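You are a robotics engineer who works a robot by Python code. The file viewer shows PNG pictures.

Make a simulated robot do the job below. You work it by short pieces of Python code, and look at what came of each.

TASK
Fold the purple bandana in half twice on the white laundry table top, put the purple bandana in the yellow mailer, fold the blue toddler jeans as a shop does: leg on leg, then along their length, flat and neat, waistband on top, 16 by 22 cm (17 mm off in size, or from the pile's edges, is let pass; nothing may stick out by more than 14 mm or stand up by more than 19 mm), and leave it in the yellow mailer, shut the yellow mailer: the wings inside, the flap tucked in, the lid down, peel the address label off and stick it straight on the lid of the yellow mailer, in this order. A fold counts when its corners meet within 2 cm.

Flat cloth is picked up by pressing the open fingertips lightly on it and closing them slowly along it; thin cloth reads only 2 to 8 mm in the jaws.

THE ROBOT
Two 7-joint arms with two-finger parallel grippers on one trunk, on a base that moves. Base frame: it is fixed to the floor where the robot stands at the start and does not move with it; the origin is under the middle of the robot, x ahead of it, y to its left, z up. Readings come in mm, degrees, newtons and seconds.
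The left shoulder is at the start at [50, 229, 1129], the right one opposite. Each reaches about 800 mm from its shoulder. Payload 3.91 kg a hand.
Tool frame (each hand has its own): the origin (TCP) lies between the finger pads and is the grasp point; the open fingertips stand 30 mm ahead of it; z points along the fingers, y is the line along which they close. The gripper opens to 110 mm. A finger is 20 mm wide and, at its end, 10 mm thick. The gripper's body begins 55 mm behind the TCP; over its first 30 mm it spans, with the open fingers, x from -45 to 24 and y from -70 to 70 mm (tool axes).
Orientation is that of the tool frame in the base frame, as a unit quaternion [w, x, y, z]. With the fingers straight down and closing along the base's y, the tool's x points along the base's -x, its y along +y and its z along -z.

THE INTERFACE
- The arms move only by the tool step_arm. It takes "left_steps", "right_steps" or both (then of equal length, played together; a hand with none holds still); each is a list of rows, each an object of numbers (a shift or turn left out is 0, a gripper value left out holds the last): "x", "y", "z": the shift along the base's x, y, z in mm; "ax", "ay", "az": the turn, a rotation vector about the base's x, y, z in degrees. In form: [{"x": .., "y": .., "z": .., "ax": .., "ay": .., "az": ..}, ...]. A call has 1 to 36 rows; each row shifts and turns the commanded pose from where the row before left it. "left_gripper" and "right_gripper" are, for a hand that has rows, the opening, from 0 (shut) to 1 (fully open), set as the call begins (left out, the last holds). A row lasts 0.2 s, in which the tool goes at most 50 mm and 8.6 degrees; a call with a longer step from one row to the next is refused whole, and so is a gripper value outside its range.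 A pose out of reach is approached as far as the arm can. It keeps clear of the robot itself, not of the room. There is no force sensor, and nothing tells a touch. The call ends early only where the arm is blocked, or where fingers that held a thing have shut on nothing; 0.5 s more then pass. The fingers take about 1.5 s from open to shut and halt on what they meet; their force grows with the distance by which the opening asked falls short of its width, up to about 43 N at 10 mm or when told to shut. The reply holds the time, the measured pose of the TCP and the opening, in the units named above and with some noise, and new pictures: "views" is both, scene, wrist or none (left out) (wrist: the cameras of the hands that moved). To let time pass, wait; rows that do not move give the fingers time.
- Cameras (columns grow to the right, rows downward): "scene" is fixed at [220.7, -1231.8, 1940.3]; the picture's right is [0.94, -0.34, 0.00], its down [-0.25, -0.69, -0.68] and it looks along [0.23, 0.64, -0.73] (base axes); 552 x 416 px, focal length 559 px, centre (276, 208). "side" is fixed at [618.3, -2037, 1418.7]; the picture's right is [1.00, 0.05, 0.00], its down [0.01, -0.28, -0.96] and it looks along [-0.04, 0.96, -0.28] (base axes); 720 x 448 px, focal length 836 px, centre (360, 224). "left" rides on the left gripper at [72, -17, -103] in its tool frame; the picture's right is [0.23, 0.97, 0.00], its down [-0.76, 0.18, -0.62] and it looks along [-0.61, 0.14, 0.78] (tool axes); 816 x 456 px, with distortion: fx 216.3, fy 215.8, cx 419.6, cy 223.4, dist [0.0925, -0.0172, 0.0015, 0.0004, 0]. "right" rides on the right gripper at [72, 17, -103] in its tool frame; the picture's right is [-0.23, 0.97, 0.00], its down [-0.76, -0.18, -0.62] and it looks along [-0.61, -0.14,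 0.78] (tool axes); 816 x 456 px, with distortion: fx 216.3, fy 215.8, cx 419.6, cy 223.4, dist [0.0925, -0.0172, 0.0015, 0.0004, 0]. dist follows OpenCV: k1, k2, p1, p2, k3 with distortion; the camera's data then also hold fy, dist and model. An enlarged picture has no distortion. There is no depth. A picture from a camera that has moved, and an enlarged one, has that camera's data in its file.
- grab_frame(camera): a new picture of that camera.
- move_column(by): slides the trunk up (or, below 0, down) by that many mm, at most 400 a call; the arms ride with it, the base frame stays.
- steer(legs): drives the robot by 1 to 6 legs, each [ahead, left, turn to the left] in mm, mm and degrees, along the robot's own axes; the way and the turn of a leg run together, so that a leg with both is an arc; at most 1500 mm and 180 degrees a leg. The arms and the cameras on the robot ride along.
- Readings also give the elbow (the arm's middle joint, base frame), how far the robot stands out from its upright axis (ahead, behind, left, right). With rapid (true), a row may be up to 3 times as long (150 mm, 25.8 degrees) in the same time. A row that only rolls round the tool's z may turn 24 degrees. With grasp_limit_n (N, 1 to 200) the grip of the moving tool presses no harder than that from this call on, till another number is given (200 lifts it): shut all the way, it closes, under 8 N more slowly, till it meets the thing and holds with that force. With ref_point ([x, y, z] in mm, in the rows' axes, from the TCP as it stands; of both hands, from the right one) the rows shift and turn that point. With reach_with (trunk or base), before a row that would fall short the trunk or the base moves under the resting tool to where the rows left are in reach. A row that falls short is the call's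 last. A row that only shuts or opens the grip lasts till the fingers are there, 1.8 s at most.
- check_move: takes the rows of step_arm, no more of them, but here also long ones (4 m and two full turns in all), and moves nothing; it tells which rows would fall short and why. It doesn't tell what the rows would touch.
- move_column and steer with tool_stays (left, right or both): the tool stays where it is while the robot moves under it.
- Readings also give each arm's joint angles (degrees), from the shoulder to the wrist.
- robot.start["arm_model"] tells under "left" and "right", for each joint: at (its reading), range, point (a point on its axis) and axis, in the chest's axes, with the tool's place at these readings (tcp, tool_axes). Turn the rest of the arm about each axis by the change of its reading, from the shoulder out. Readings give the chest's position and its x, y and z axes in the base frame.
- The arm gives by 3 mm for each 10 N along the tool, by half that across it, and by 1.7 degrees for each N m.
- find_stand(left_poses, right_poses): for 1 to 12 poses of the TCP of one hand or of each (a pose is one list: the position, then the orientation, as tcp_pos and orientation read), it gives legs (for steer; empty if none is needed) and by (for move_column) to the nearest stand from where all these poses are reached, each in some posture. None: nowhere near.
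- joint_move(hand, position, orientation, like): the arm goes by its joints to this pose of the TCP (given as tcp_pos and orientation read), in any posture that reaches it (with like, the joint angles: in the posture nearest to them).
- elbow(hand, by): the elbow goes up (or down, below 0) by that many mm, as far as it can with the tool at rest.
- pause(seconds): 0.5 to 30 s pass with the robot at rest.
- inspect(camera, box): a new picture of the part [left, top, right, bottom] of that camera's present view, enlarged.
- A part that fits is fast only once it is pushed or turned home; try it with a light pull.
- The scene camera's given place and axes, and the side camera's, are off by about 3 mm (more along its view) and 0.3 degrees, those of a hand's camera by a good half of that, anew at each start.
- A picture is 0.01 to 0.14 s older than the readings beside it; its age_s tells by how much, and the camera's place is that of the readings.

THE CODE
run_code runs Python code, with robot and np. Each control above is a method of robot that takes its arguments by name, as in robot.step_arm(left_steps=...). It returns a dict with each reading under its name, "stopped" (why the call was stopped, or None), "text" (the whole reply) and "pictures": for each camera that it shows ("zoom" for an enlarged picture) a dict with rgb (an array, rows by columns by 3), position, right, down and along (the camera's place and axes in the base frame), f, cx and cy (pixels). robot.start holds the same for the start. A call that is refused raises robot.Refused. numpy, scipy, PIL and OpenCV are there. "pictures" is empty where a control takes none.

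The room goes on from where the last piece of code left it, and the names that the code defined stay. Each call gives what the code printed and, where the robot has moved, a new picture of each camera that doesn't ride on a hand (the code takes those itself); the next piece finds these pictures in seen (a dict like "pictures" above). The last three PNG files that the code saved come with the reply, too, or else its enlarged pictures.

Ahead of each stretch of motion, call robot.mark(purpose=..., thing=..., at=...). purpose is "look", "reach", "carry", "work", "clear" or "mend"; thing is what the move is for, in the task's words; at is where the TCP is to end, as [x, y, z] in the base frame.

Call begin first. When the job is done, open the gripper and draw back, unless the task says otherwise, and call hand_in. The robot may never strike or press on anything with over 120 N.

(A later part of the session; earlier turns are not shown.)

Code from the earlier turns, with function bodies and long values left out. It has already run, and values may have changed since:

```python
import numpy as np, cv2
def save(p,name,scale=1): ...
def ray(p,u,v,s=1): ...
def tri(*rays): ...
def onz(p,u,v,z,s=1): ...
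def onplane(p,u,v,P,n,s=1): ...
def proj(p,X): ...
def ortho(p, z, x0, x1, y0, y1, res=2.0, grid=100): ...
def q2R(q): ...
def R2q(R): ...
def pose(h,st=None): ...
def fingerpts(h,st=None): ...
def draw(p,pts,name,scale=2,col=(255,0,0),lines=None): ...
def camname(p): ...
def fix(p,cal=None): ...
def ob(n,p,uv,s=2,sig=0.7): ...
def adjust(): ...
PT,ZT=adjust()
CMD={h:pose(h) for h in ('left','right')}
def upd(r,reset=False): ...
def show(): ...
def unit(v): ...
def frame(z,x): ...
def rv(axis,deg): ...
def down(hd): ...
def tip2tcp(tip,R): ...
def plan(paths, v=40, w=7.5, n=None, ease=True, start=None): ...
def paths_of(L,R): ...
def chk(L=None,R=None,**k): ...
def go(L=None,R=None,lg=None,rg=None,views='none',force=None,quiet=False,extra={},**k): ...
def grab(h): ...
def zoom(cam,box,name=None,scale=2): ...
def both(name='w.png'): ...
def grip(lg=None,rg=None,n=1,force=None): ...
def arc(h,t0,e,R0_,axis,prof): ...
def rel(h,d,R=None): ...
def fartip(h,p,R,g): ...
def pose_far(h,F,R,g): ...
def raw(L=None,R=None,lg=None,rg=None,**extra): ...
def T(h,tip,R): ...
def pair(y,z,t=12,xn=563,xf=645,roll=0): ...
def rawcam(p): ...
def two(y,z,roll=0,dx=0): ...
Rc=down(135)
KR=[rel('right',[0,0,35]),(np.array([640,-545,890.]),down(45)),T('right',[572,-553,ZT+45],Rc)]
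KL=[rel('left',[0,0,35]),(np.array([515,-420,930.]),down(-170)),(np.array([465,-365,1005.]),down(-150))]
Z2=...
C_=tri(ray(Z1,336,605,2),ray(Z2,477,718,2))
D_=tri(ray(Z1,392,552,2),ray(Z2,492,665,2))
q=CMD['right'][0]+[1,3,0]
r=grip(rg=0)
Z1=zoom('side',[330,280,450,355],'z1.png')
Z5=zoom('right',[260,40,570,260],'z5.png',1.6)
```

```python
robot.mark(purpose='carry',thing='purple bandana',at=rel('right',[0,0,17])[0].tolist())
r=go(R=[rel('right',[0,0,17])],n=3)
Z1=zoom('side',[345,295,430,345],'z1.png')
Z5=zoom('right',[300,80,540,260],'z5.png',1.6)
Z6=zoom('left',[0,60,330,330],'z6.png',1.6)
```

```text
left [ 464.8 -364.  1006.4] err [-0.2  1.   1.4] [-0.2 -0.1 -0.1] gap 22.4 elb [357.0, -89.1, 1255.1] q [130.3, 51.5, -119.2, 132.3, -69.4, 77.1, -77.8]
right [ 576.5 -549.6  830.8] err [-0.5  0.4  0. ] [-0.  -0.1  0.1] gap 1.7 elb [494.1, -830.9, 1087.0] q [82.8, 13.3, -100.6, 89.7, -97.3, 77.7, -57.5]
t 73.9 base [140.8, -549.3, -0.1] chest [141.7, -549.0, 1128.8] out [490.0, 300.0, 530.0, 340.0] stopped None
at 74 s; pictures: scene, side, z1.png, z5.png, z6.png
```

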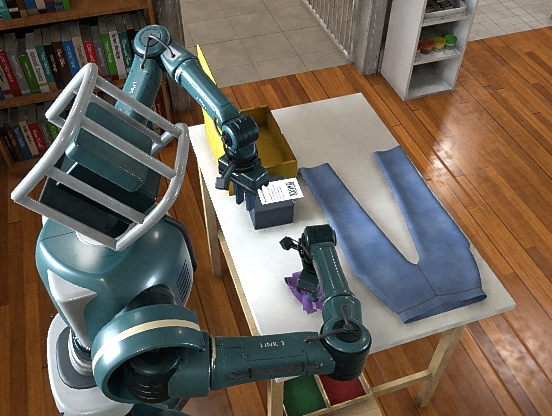

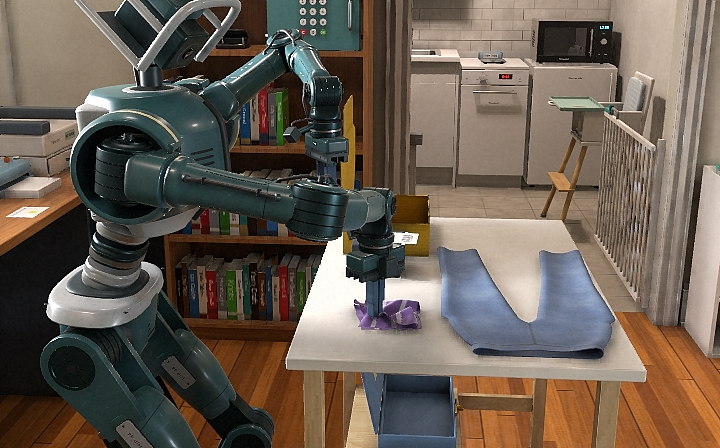

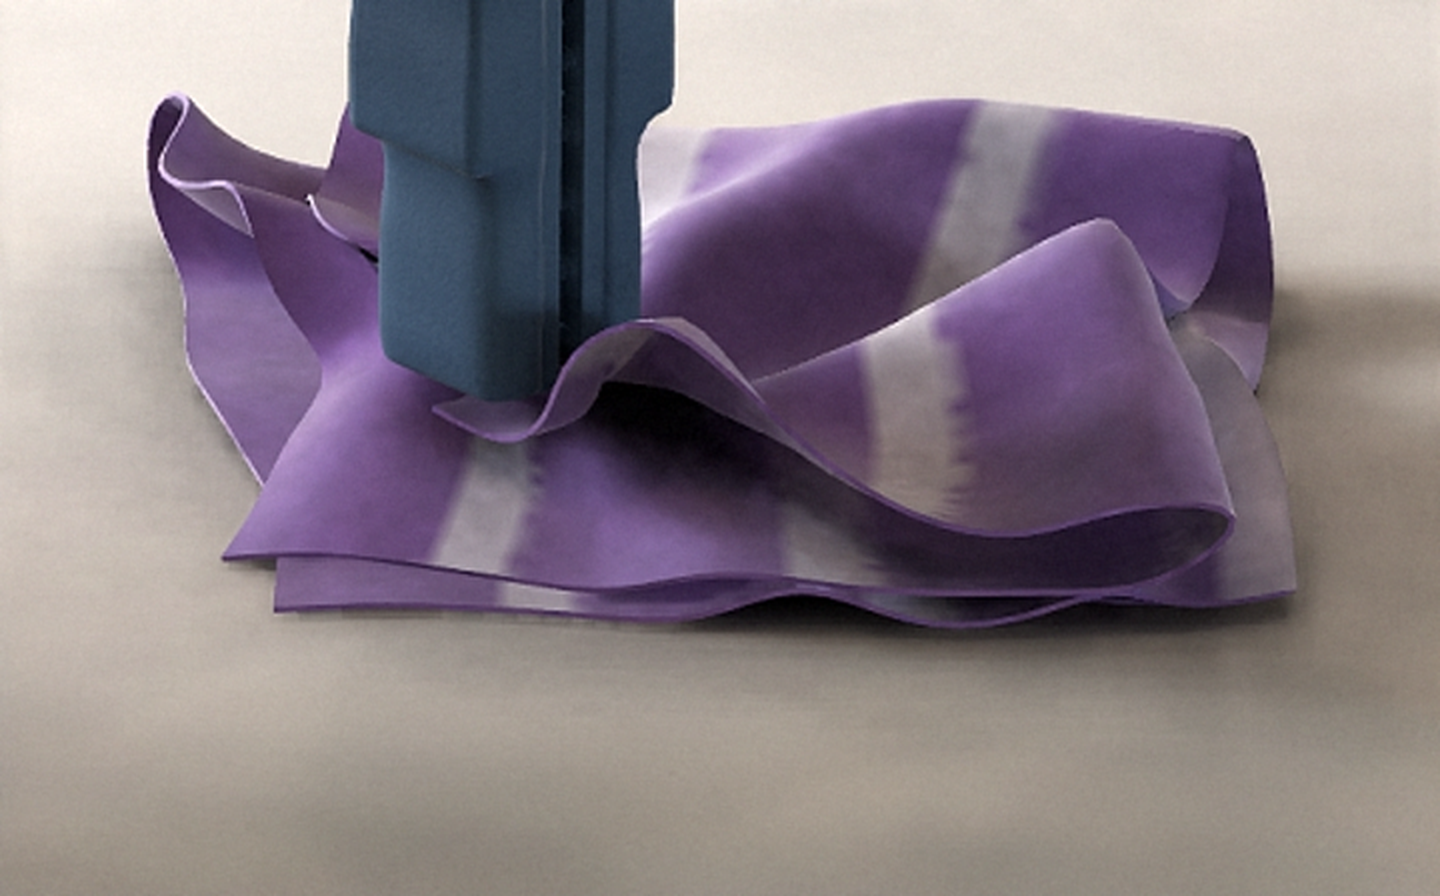

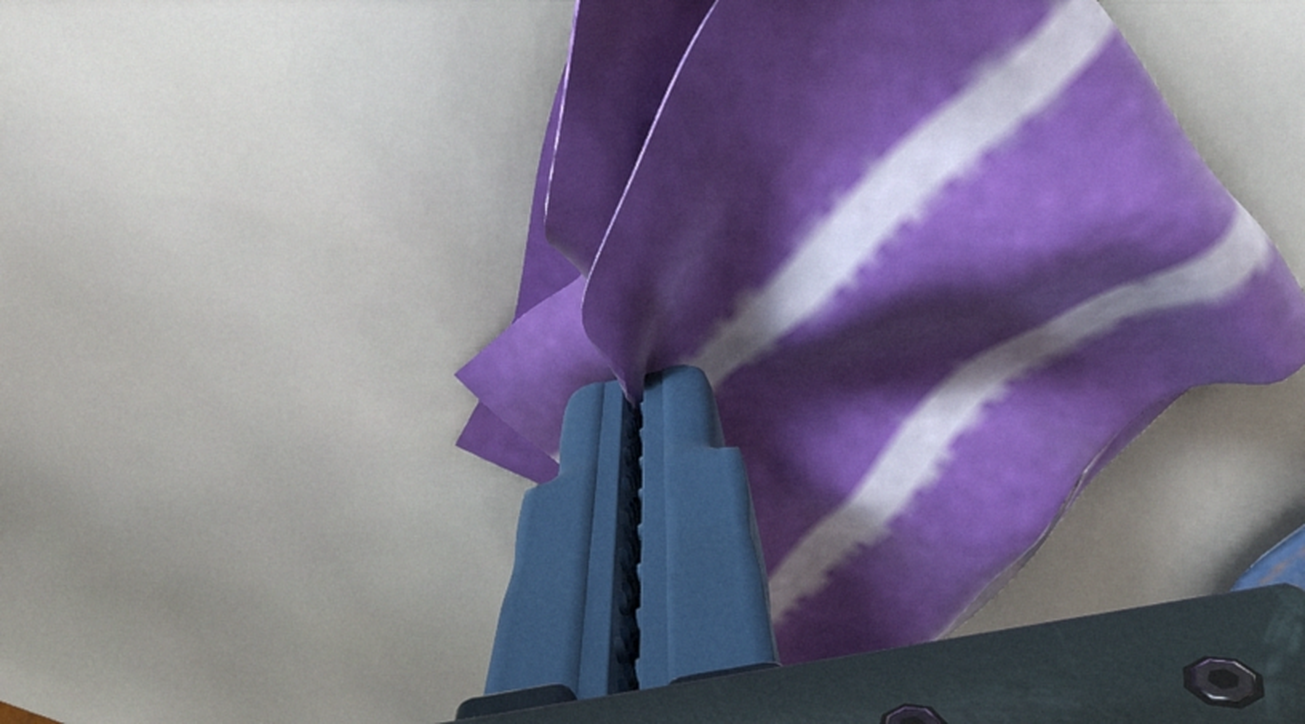

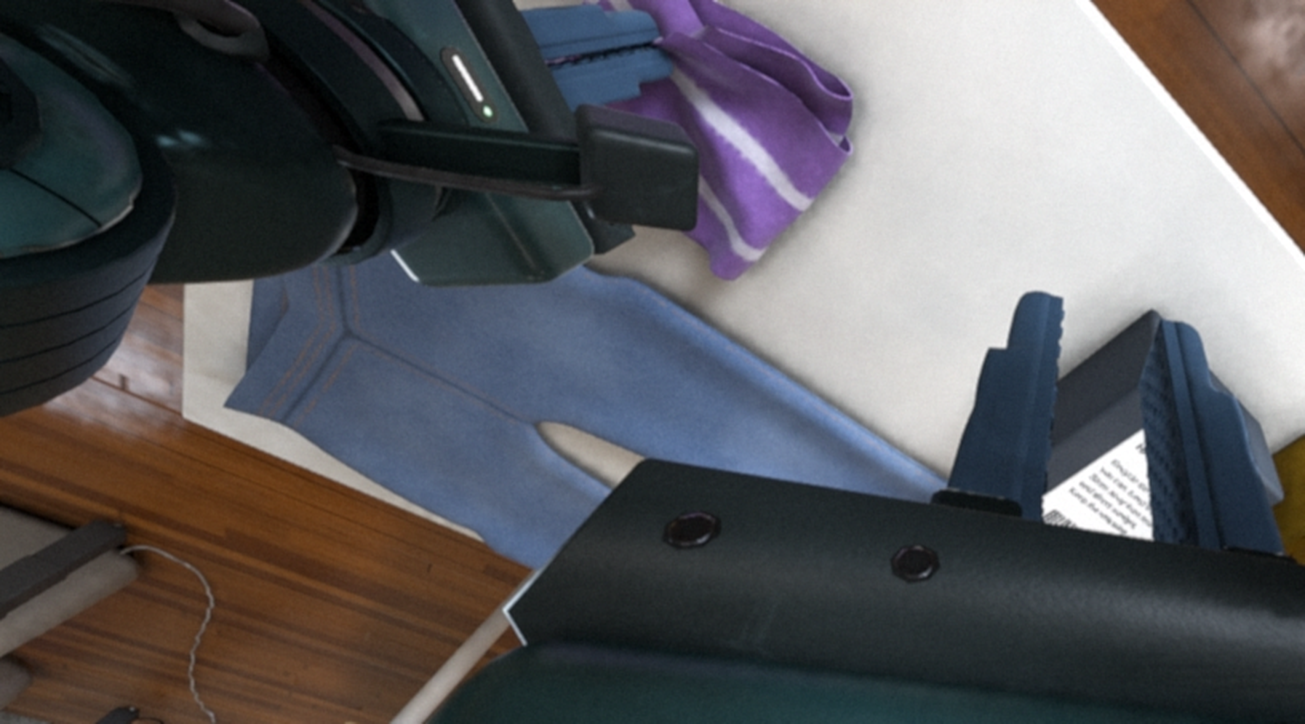

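```python
robot.mark(purpose='mend',thing='purple bandana',at=rel('right',[0,0,-16.5])[0].tolist())
r=go(R=[rel('right',[0,0,-16.5])],n=3,quiet=True)
r=grip(rg=42)
Rc2=down(135)
KR=[rel('right',[0,0,30]),T('right',[645,-475,ZT+42],Rc2)]
r=go(R=KR,v=30)
Z1=zoom('side',[330,280,450,355],'z1.png')
Z2=zoom('scene',[265,240,365,330],'z2.png')
Z5=zoom('right',[200,40,560,260],'z5.png',1.6)
```

```text
left [ 464.7 -363.9 1006.2] err [-0.3  1.1  1.2] [-0.2 -0.1 -0.1] gap 22.4 elb [357.0, -89.1, 1255.1] q [130.3, 51.5, -119.3, 132.3, -69.5, 77.1, -77.8]
right [ 577.5 -549.2  815.7] err [0.5 0.8 1.4] [-0.1 -0.2  0.1] gap 41.8 elb [492.9, -828.9, 1078.9] q [81.3, 12.8, -101.5, 88.4, -98.5, 76.4, -57.9]
t 75.8 base [140.8, -549.3, -0.1] chest [141.6, -548.9, 1128.8] out [490.0, 300.0, 530.0, 340.0] stopped None
left [ 464.8 -364.2 1006.3] err [-0.2  0.8  1.3] [-0.2 -0.2 -0.2] gap 22.4 elb [357.0, -89.1, 1255.1] q [130.3, 51.5, -119.3, 132.3, -69.5, 77.1, -77.8]
right [ 648.6 -475.   857.8] err [-0.4  0.   0.7] [ 0.1 -0.   0.2] gap 41.8 elb [496.1, -729.9, 1093.2] q [83.7, -5.4, -96.7, 57.3, -92.0, 81.4, -72.2]
t 77.5 base [140.8, -549.3, -0.1] chest [141.7, -549.2, 1128.8] out [560.0, 300.0, 530.0, 300.0] stopped None
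at 77 s; pictures: scene, side, z1.png, z2.png, z5.png
```

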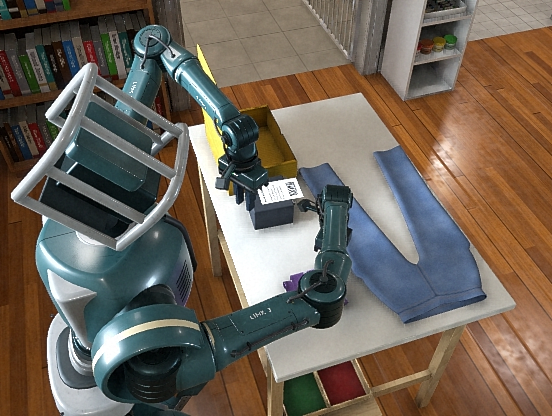

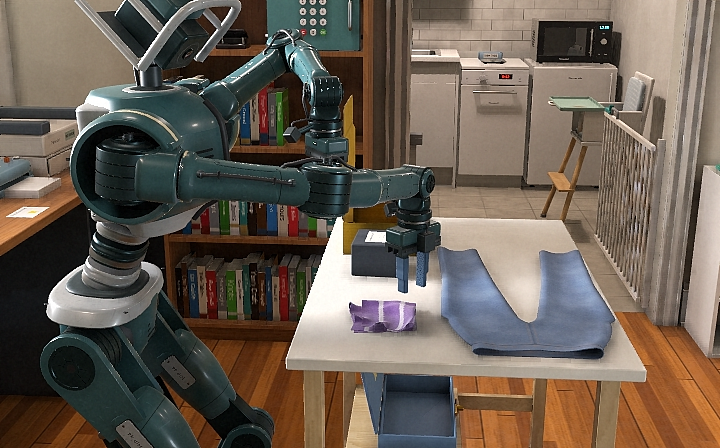

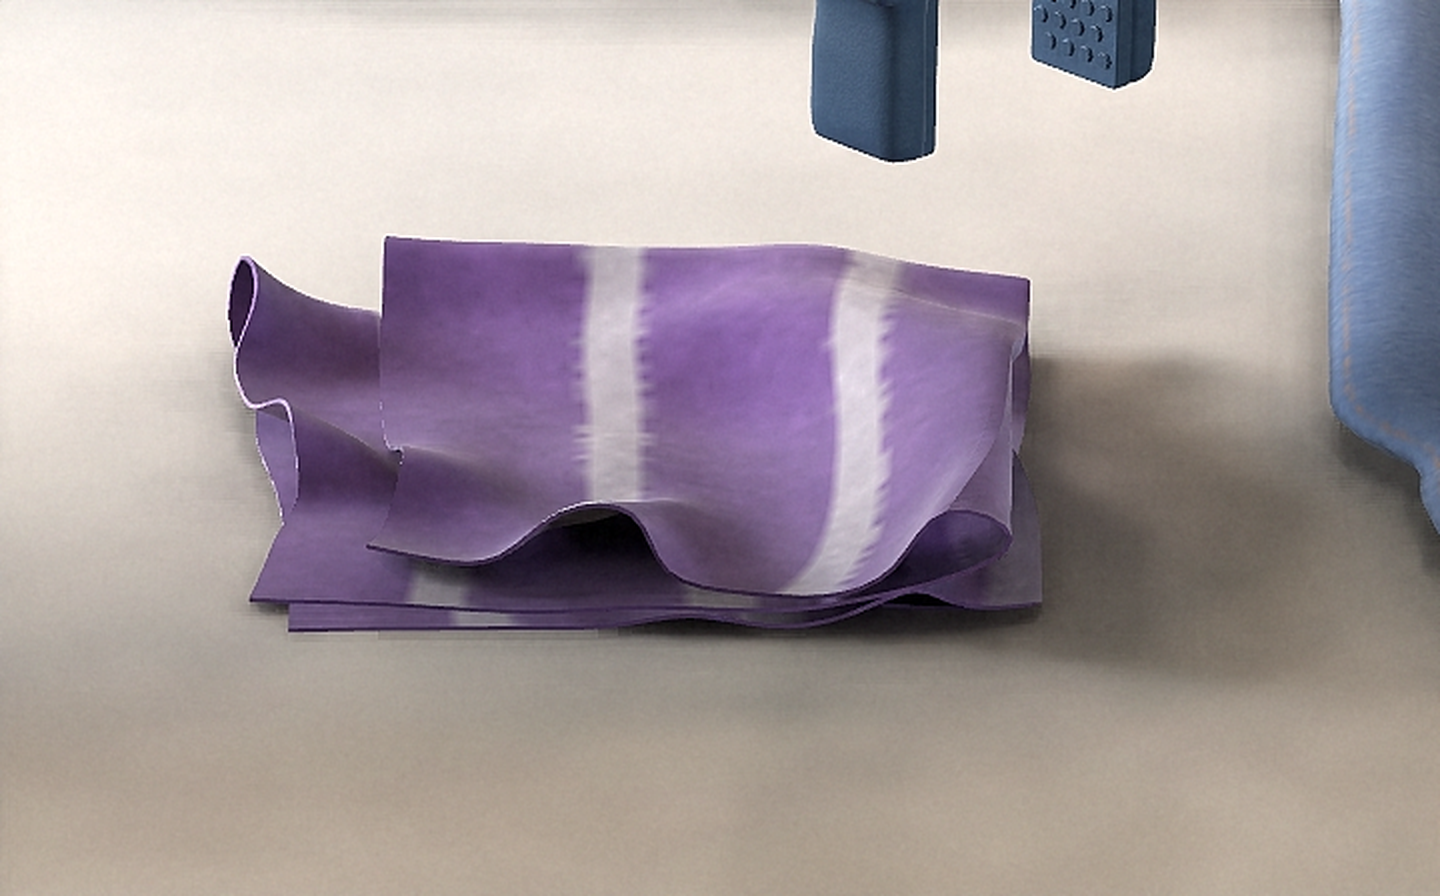

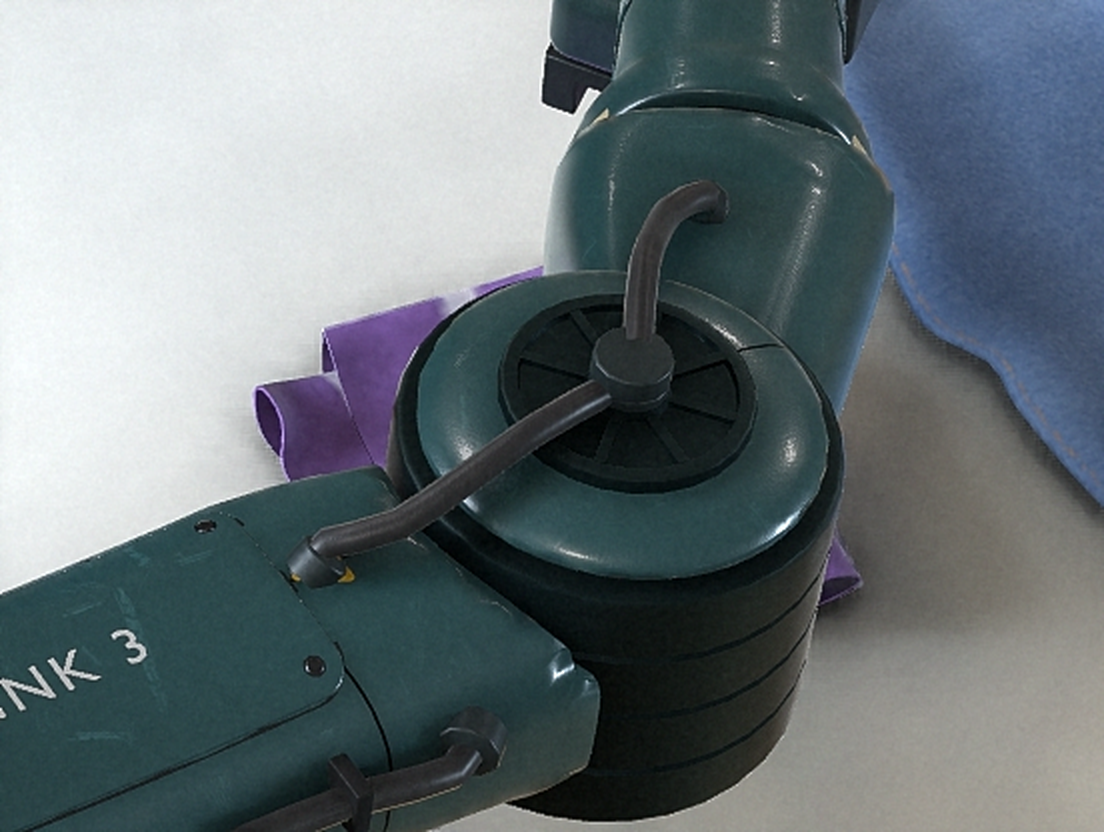

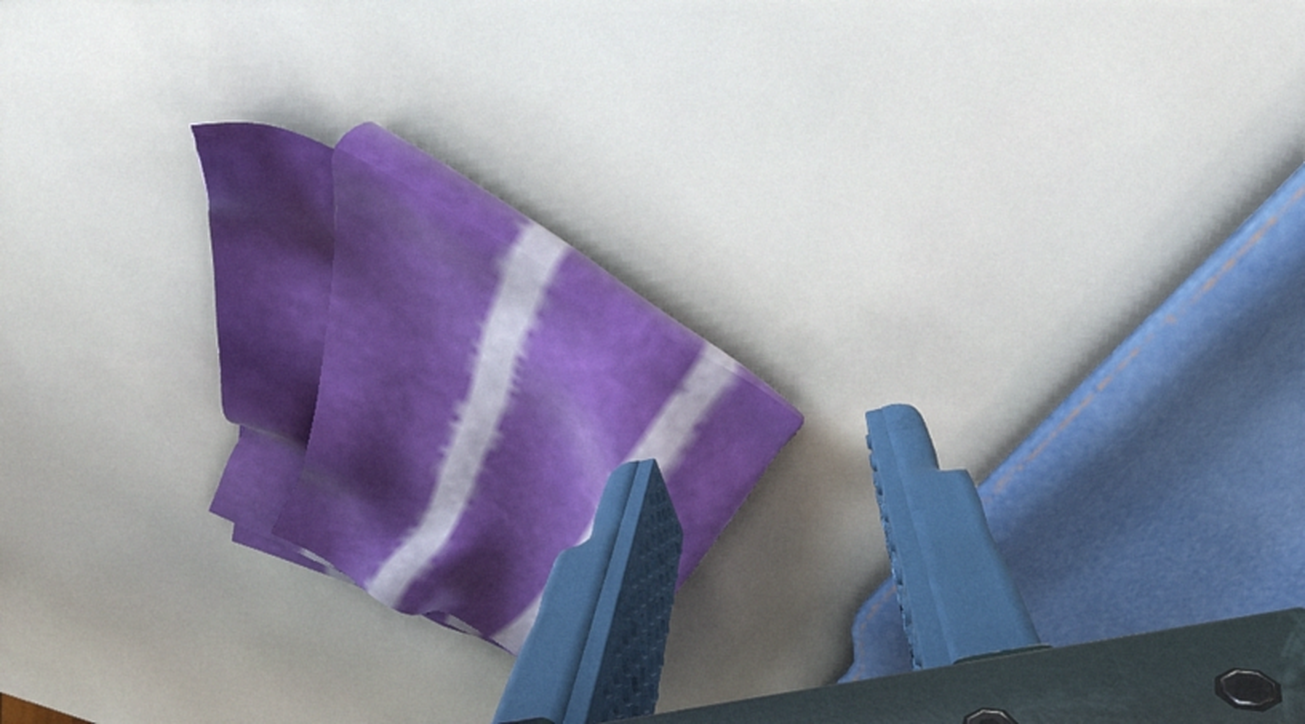

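```python
print(tri(ray(Z1,387,237,2),ray(Z2,325,328,2)),tri(ray(Z1,245,257,2),ray(Z2,259,387,2)),tri(ray(Z1,1030,280,2),ray(Z5,803,421,1.6)),tri(ray(Z1,615,246,2),ray(Z2,452,295,2)))
Rb=down(178)
q=T('right',[584,-478,ZT],Rb)[0]; q[2]=813.6
robot.mark(purpose='reach',thing='purple bandana',at=q.tolist())
r=go(R=[(q+[8,0,32],down(170)),(q+[0,0,14],Rb),(q,Rb)],rg=52,v=22)
Z1=zoom('side',[330,280,450,355],'z1.png')
Z5=zoom('right',[250,60,560,260],'z5.png',1.6)
```

```text
(array([ 543.3, -467.5,  794.9]), [0.4, 0.4]) (array([ 519.8, -480. ,  795.7]), [0.0, 0.0]) (array([ 654. , -473.2,  792.3]), [3.0, 3.0]) (array([ 581. , -467.7,  793.8]), [0.4, 0.4])
left [ 464.5 -364.  1006.4] err [-0.5  1.   1.4] [-0.2 -0.2 -0.1] gap 22.4 elb [357.0, -89.1, 1255.1] q [130.3, 51.5, -119.3, 132.3, -69.5, 77.0, -77.8]
right [ 587.5 -478.3  815.6] err [-0.5 -0.3  2. ] [-0.1 -0.3  0.1] gap 51.7 elb [496.1, -754.9, 1076.0] q [80.8, -0.7, -101.3, 73.7, -96.1, 76.8, -102.1]
t 79.4 base [140.8, -549.3, -0.1] chest [141.3, -549.0, 1129.0] out [490.0, 300.0, 530.0, 300.0] stopped None
at 79 s; pictures: scene, side, z1.png, z5.png
```

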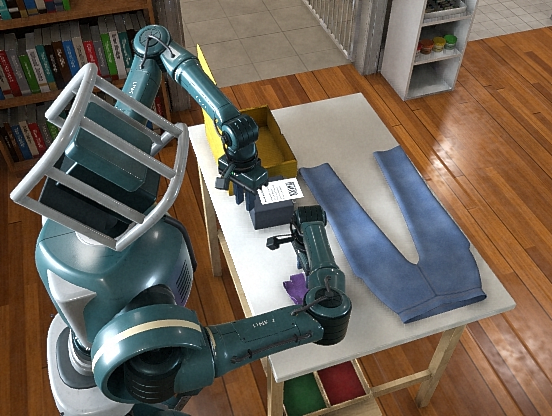

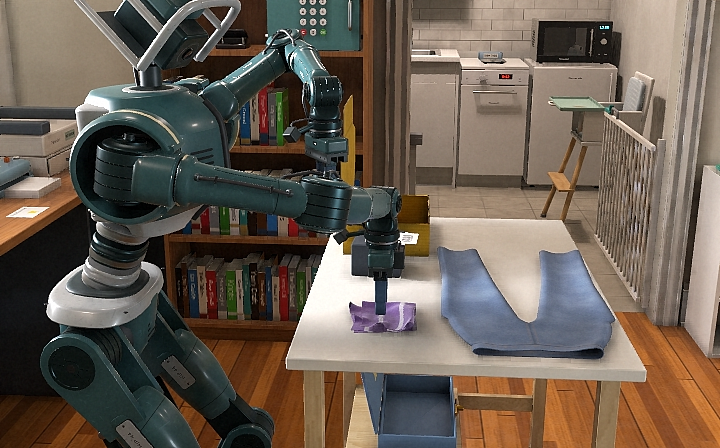

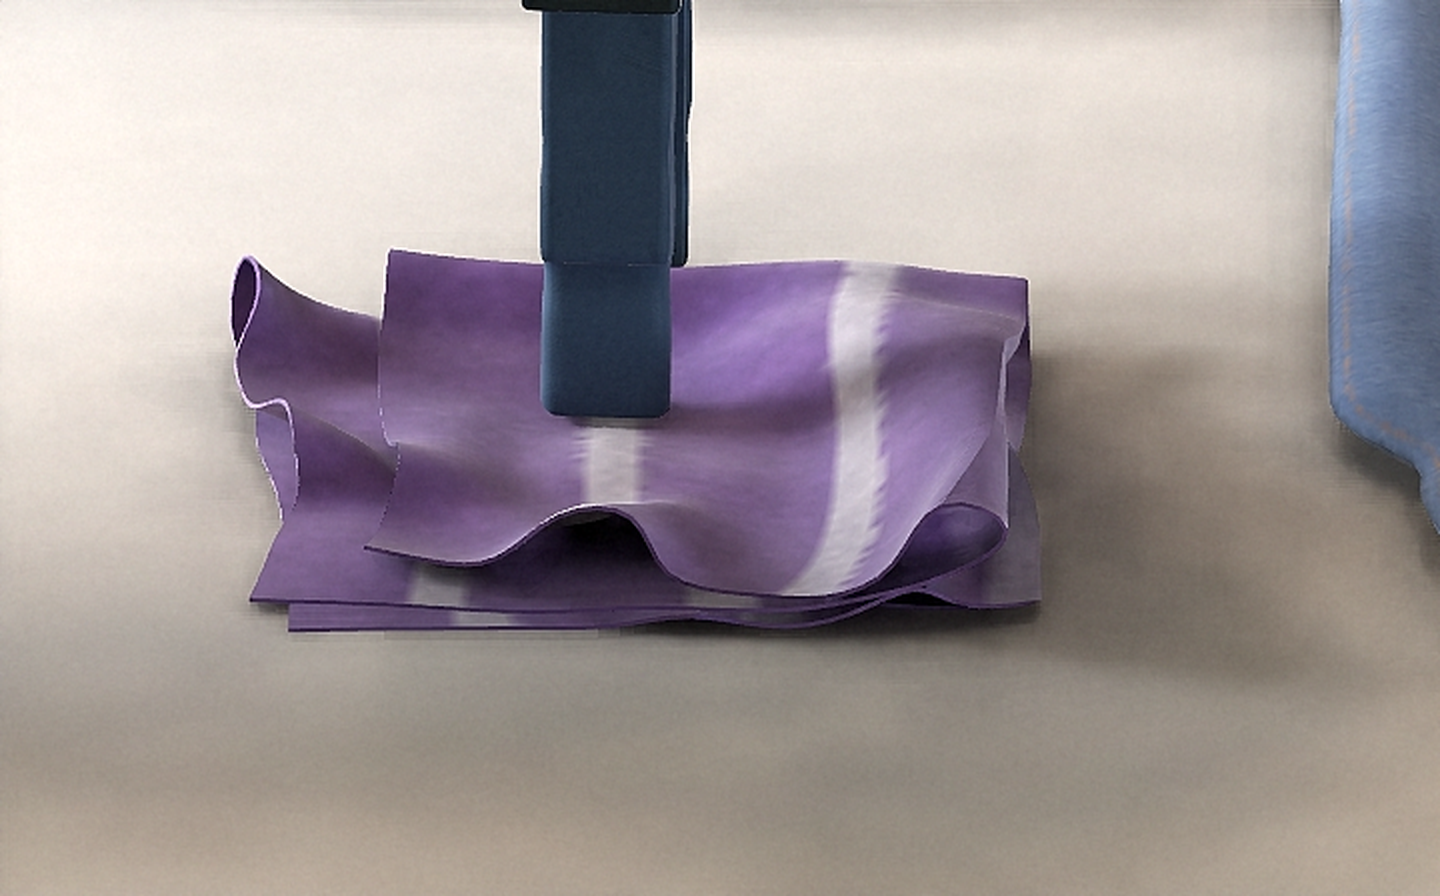

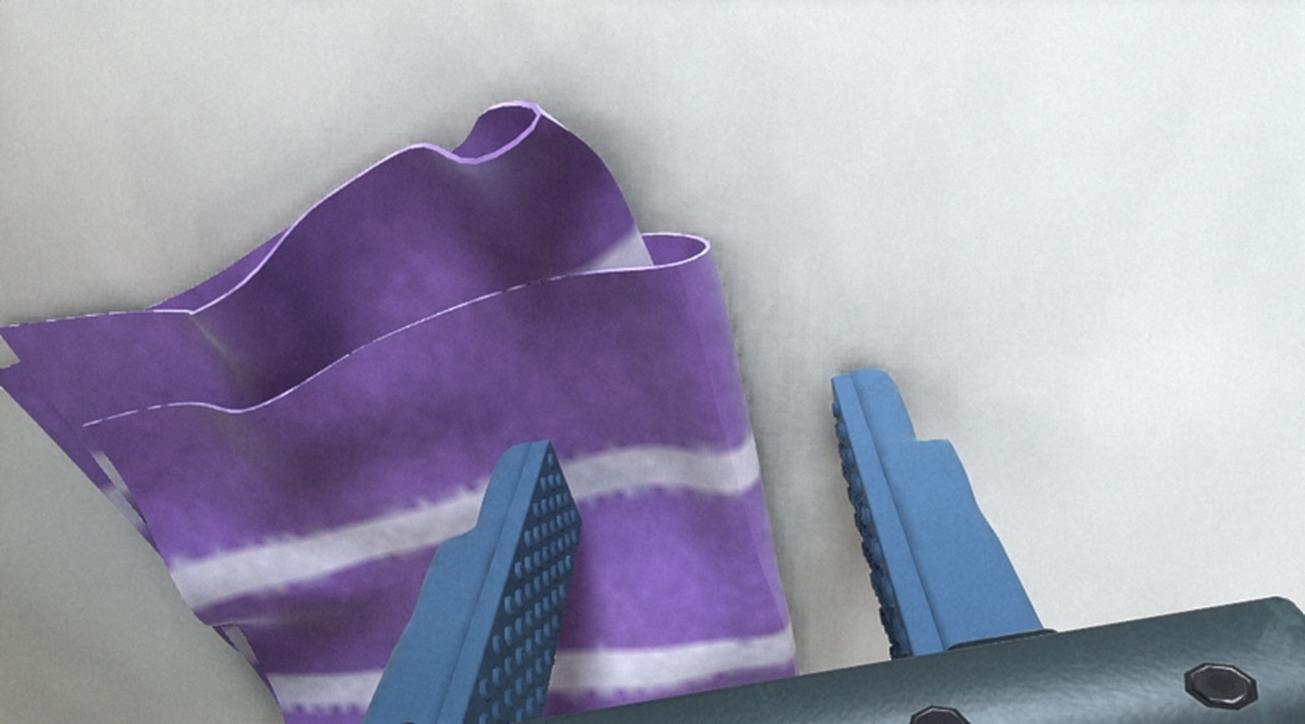

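```python
robot.mark(purpose='reach',thing='purple bandana',at=rel('right',[0,-24,0])[0].tolist())
r=raw(R=[rel('right',[0,-13,0]),rel('right',[0,-20.5,0]),rel('right',[0,-24,0]),rel('right',[0,-24,0])],rg=0)
Z1=zoom('side',[330,280,450,355],'z1.png')
Z5=zoom('right',[250,60,560,260],'z5.png',1.6)
```

```text
left [ 464.3 -364.  1006.2] err [-0.7  1.   1.2] [-0.2 -0.1 -0.1] gap 22.4 elb [357.0, -89.1, 1255.1] q [130.3, 51.5, -119.2, 132.4, -69.4, 77.0, -77.7]
right [ 587.6 -500.4  815.6] err [-0.4  1.6  2. ] [0.  0.1 0.3] gap 2.4 elb [496.9, -778.0, 1078.1] q [81.2, 3.5, -101.5, 77.8, -96.1, 76.5, -102.5]
t 80.4 base [140.8, -549.3, -0.1] chest [141.4, -548.9, 1128.8] out [490.0, 300.0, 530.0, 300.0] stopped None
at 80 s; pictures: scene, side, z1.png, z5.png
```

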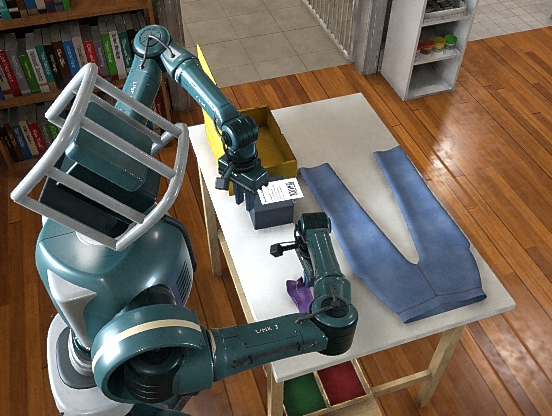

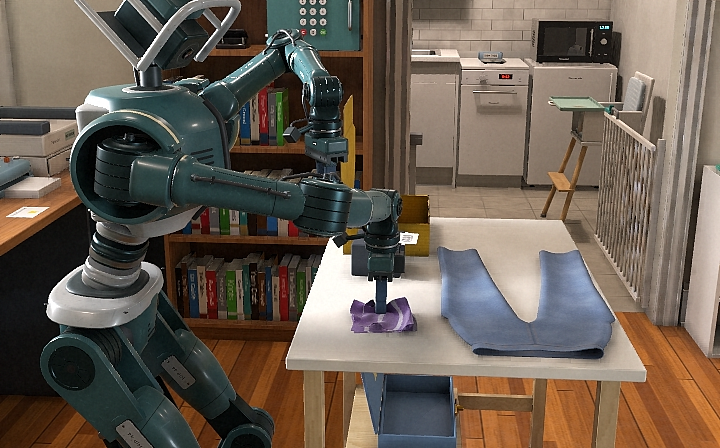

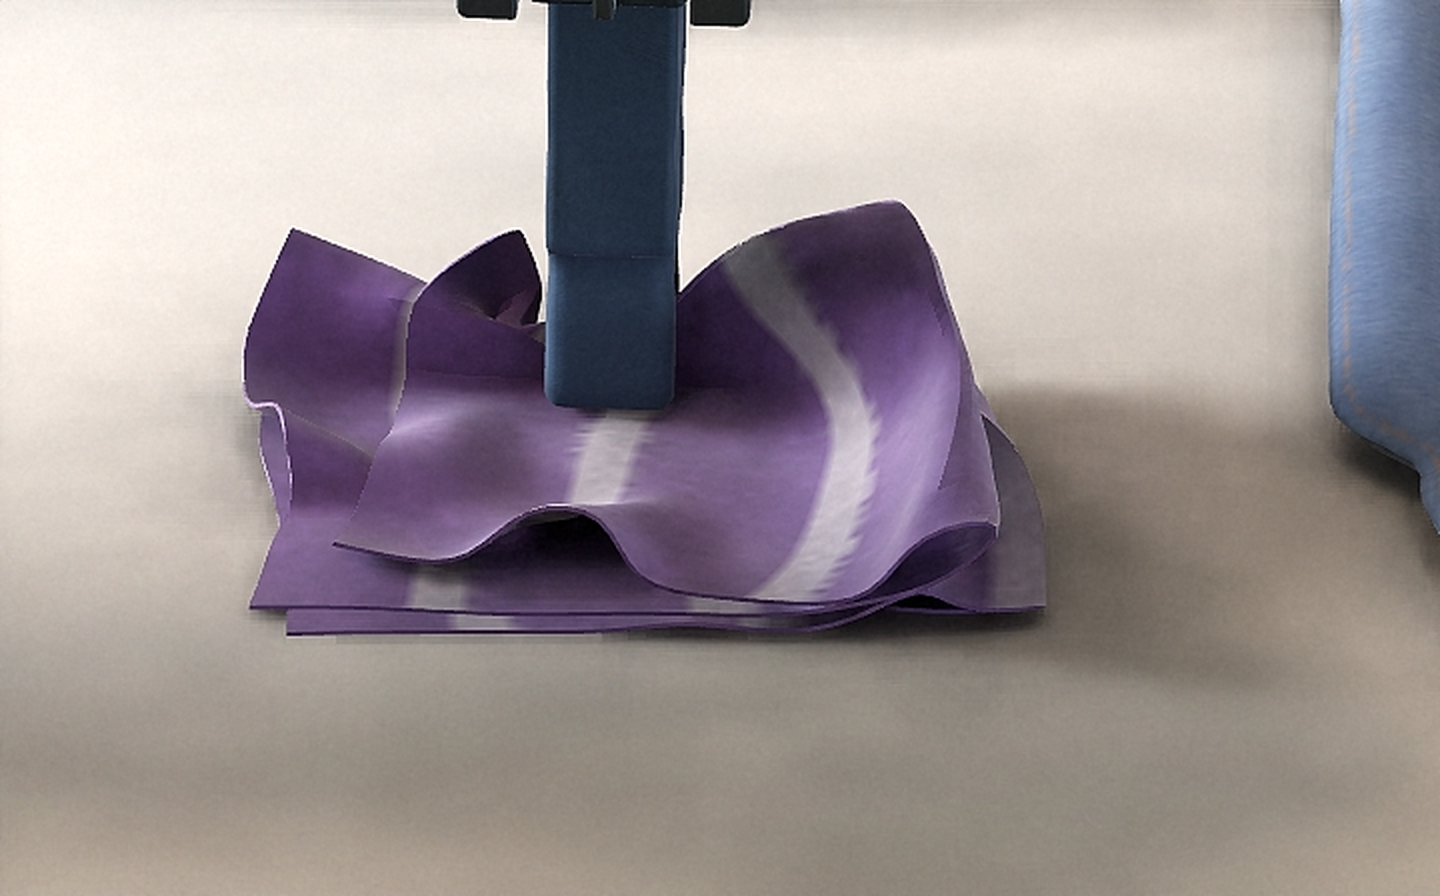

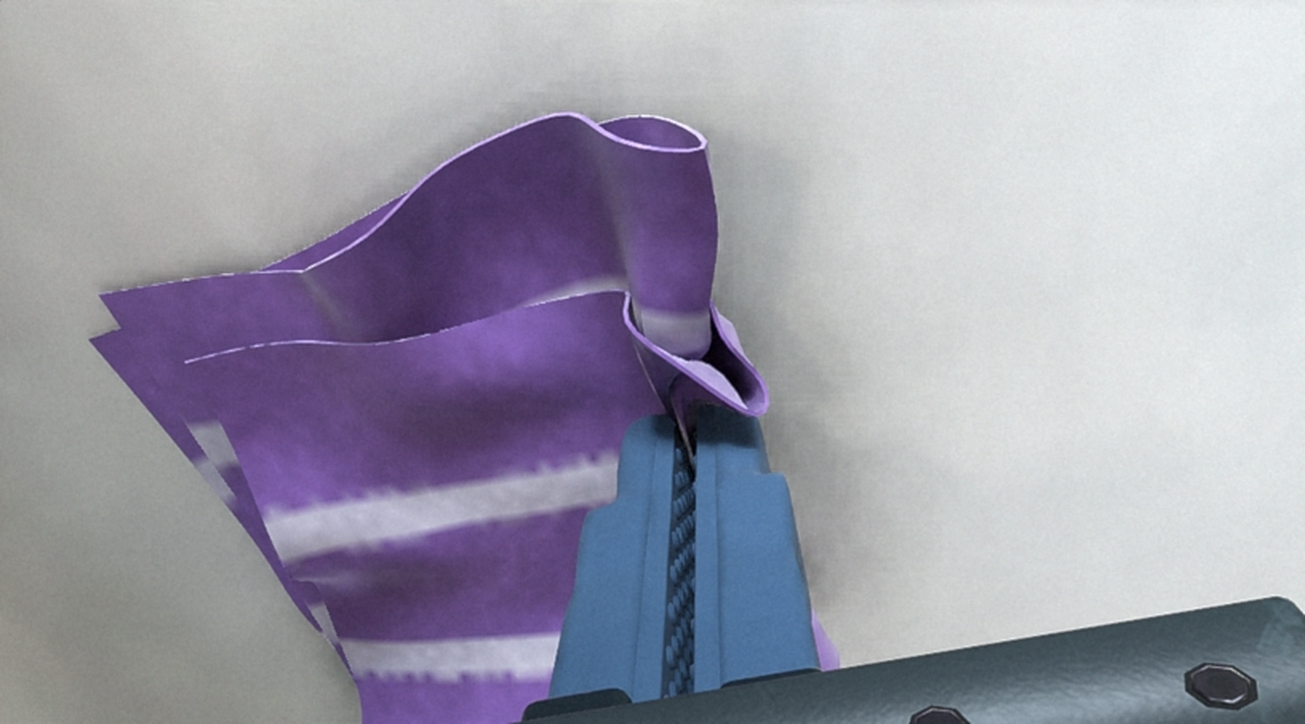

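```python
robot.mark(purpose='carry',thing='purple bandana',at=rel('right',[0,-12,50])[0].tolist())
r=go(R=[rel('right',[0,-12,50])],v=20)
Z1=zoom('side',[330,265,450,345],'z1.png')
Z5=zoom('right',[250,60,560,260],'z5.png',1.6)
Z6=zoom('left',[0,40,330,260],'z6.png',1.6)
```

```text
left [ 464.6 -364.2 1006.3] err [-0.4  0.8  1.3] [-0.2 -0.1 -0.1] gap 22.4 elb [357.0, -89.1, 1255.1] q [130.3, 51.5, -119.2, 132.4, -69.4, 77.1, -77.8]
right [ 588.  -514.   864.2] err [0.  0.  0.6] [0.  0.2 0.1] gap 2.4 elb [499.8, -797.0, 1104.3] q [85.9, 7.0, -98.5, 83.1, -92.8, 80.7, -101.7]
t 81.8 base [140.8, -549.3, -0.1] chest [141.7, -549.0, 1128.8] out [490.0, 300.0, 530.0, 300.0] stopped None
at 82 s; pictures: scene, side, z1.png, z5.png, z6.png
```

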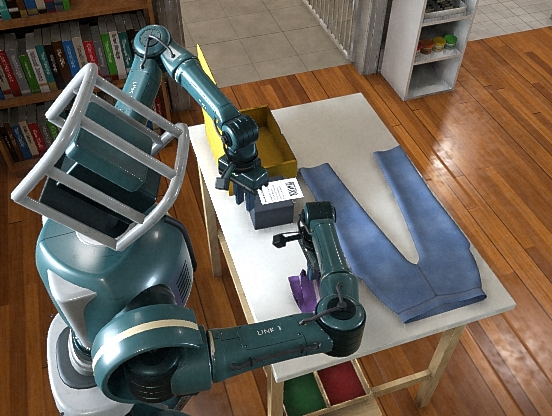

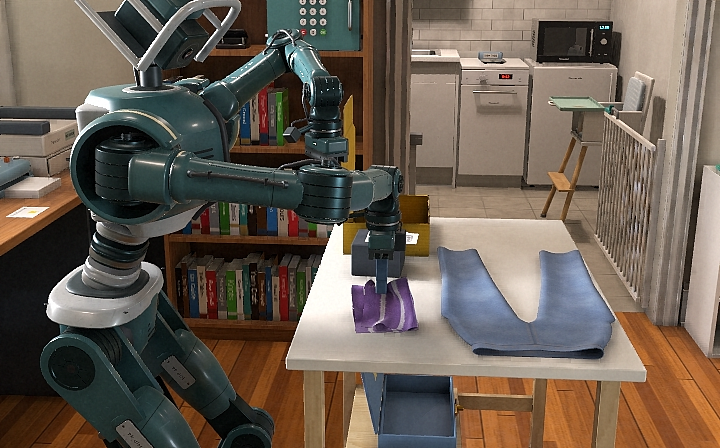

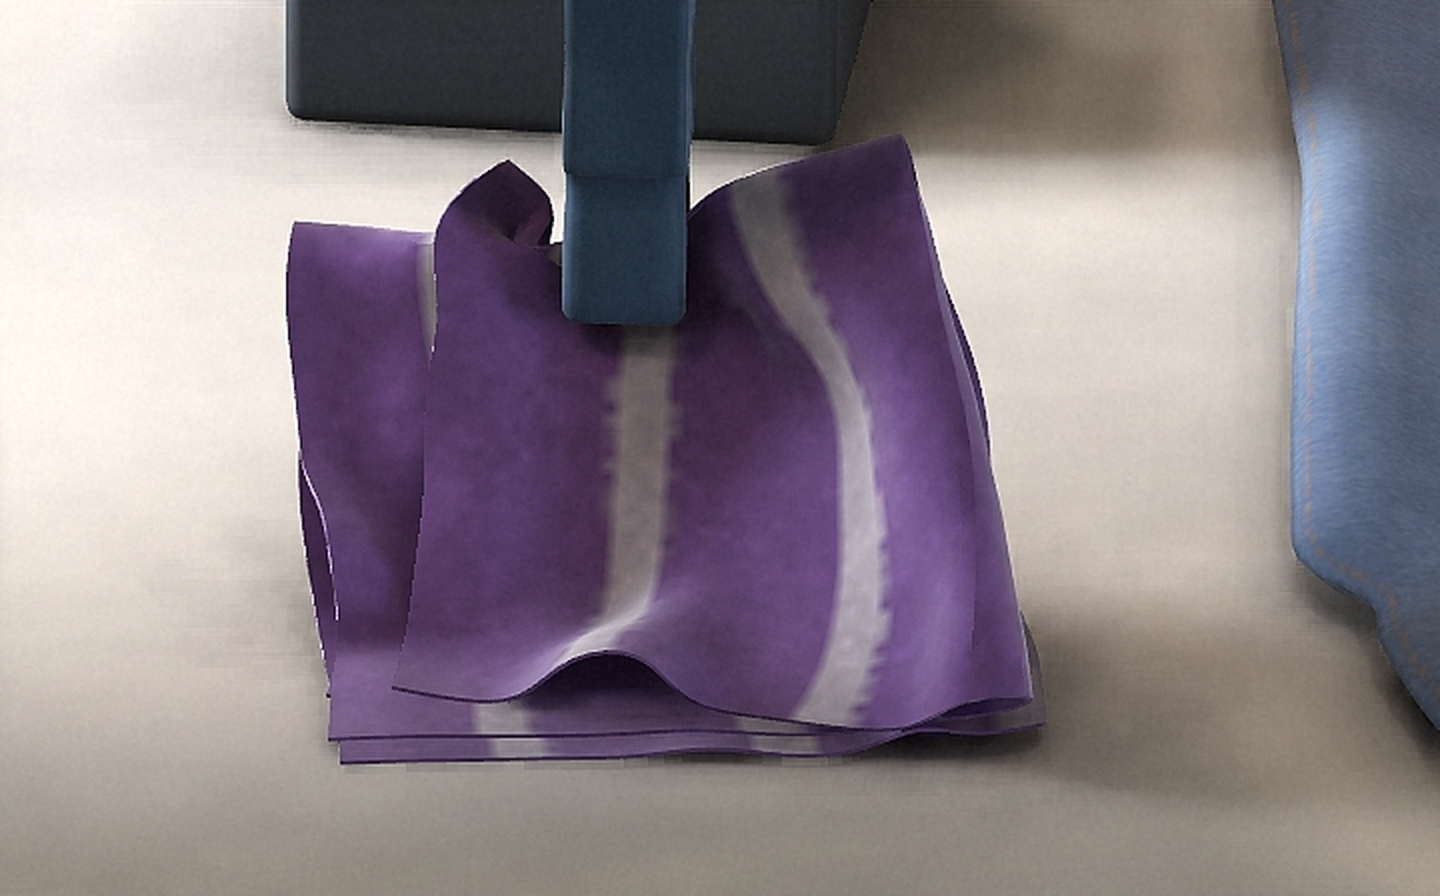

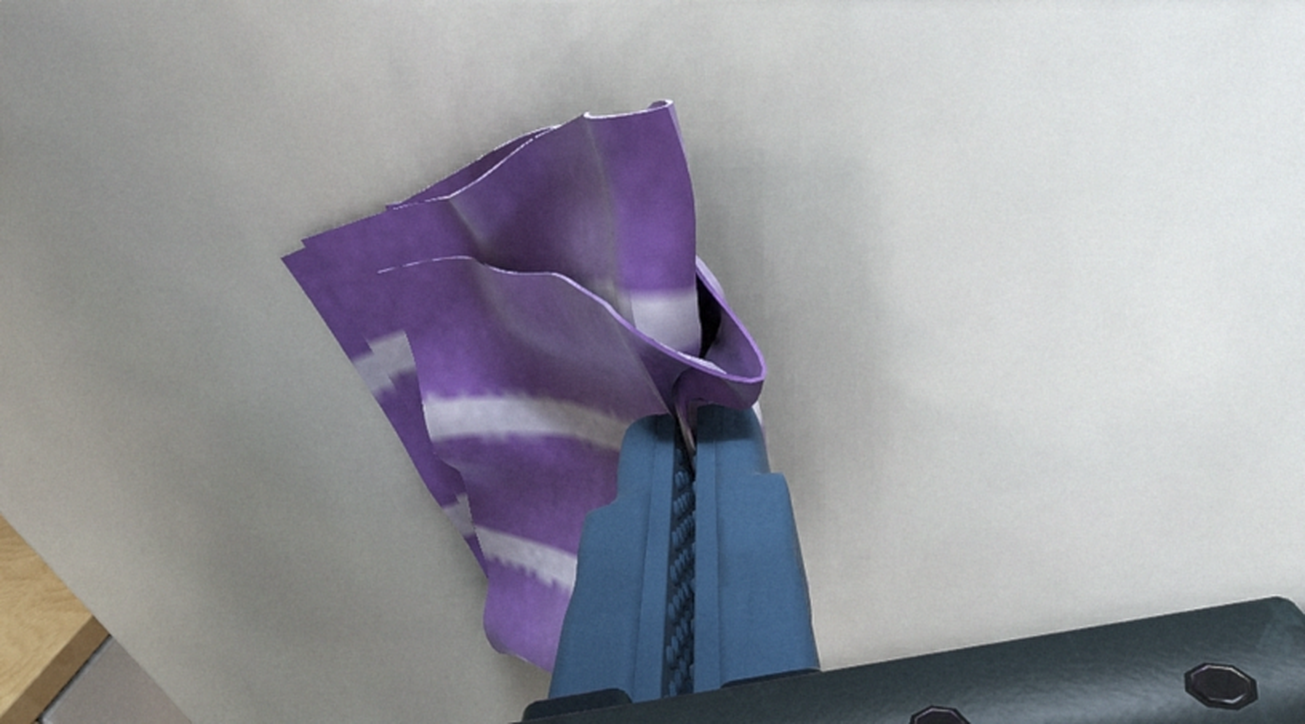

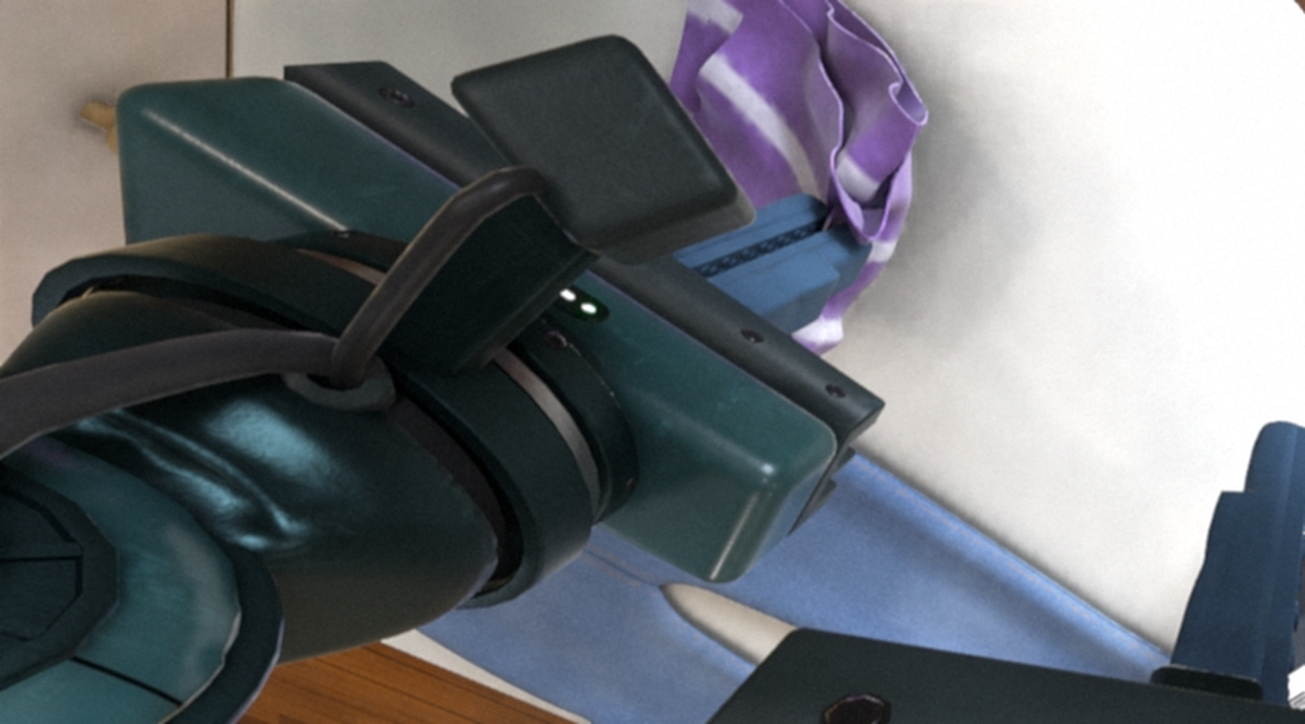

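```python
KR=[rel('right',[-5,-25,75]),(np.array([495,-625,1010.]),down(170))]
robot.mark(purpose='carry',thing='purple bandana',at=KR[-1][0].tolist())
r=chk(R=KR,v=28)
if 'every row' in r['text']:
    r=go(R=KR,v=28)
Z1=zoom('side',[280,205,400,295],'z1.png')
Z5=zoom('right',[250,40,560,260],'z5.png',1.6)
Z6=zoom('left',[0,20,330,260],'z6.png',1.6)
```

```text
10 rows: every row is in reach
left [ 464.6 -364.  1006.2] err [-0.4  1.   1.2] [-0.2 -0.1 -0.1] gap 22.4 elb [357.0, -89.0, 1256.1] q [130.2, 51.5, -119.3, 132.4, -69.6, 77.0, -77.7]
right [ 494.5 -624.6 1010.3] err [-0.5  0.4  0.3] [-0.  -0.2  0. ] gap 2.4 elb [459.9, -923.1, 1183.9] q [101.2, 31.3, -88.0, 118.4, -78.1, 92.3, -82.7]
t 84.4 base [140.8, -549.3, -0.1] chest [141.6, -548.7, 1129.8] out [400.0, 300.0, 530.0, 430.0] stopped None
at 86 s; pictures: scene, side, z1.png, z5.png, z6.png
```

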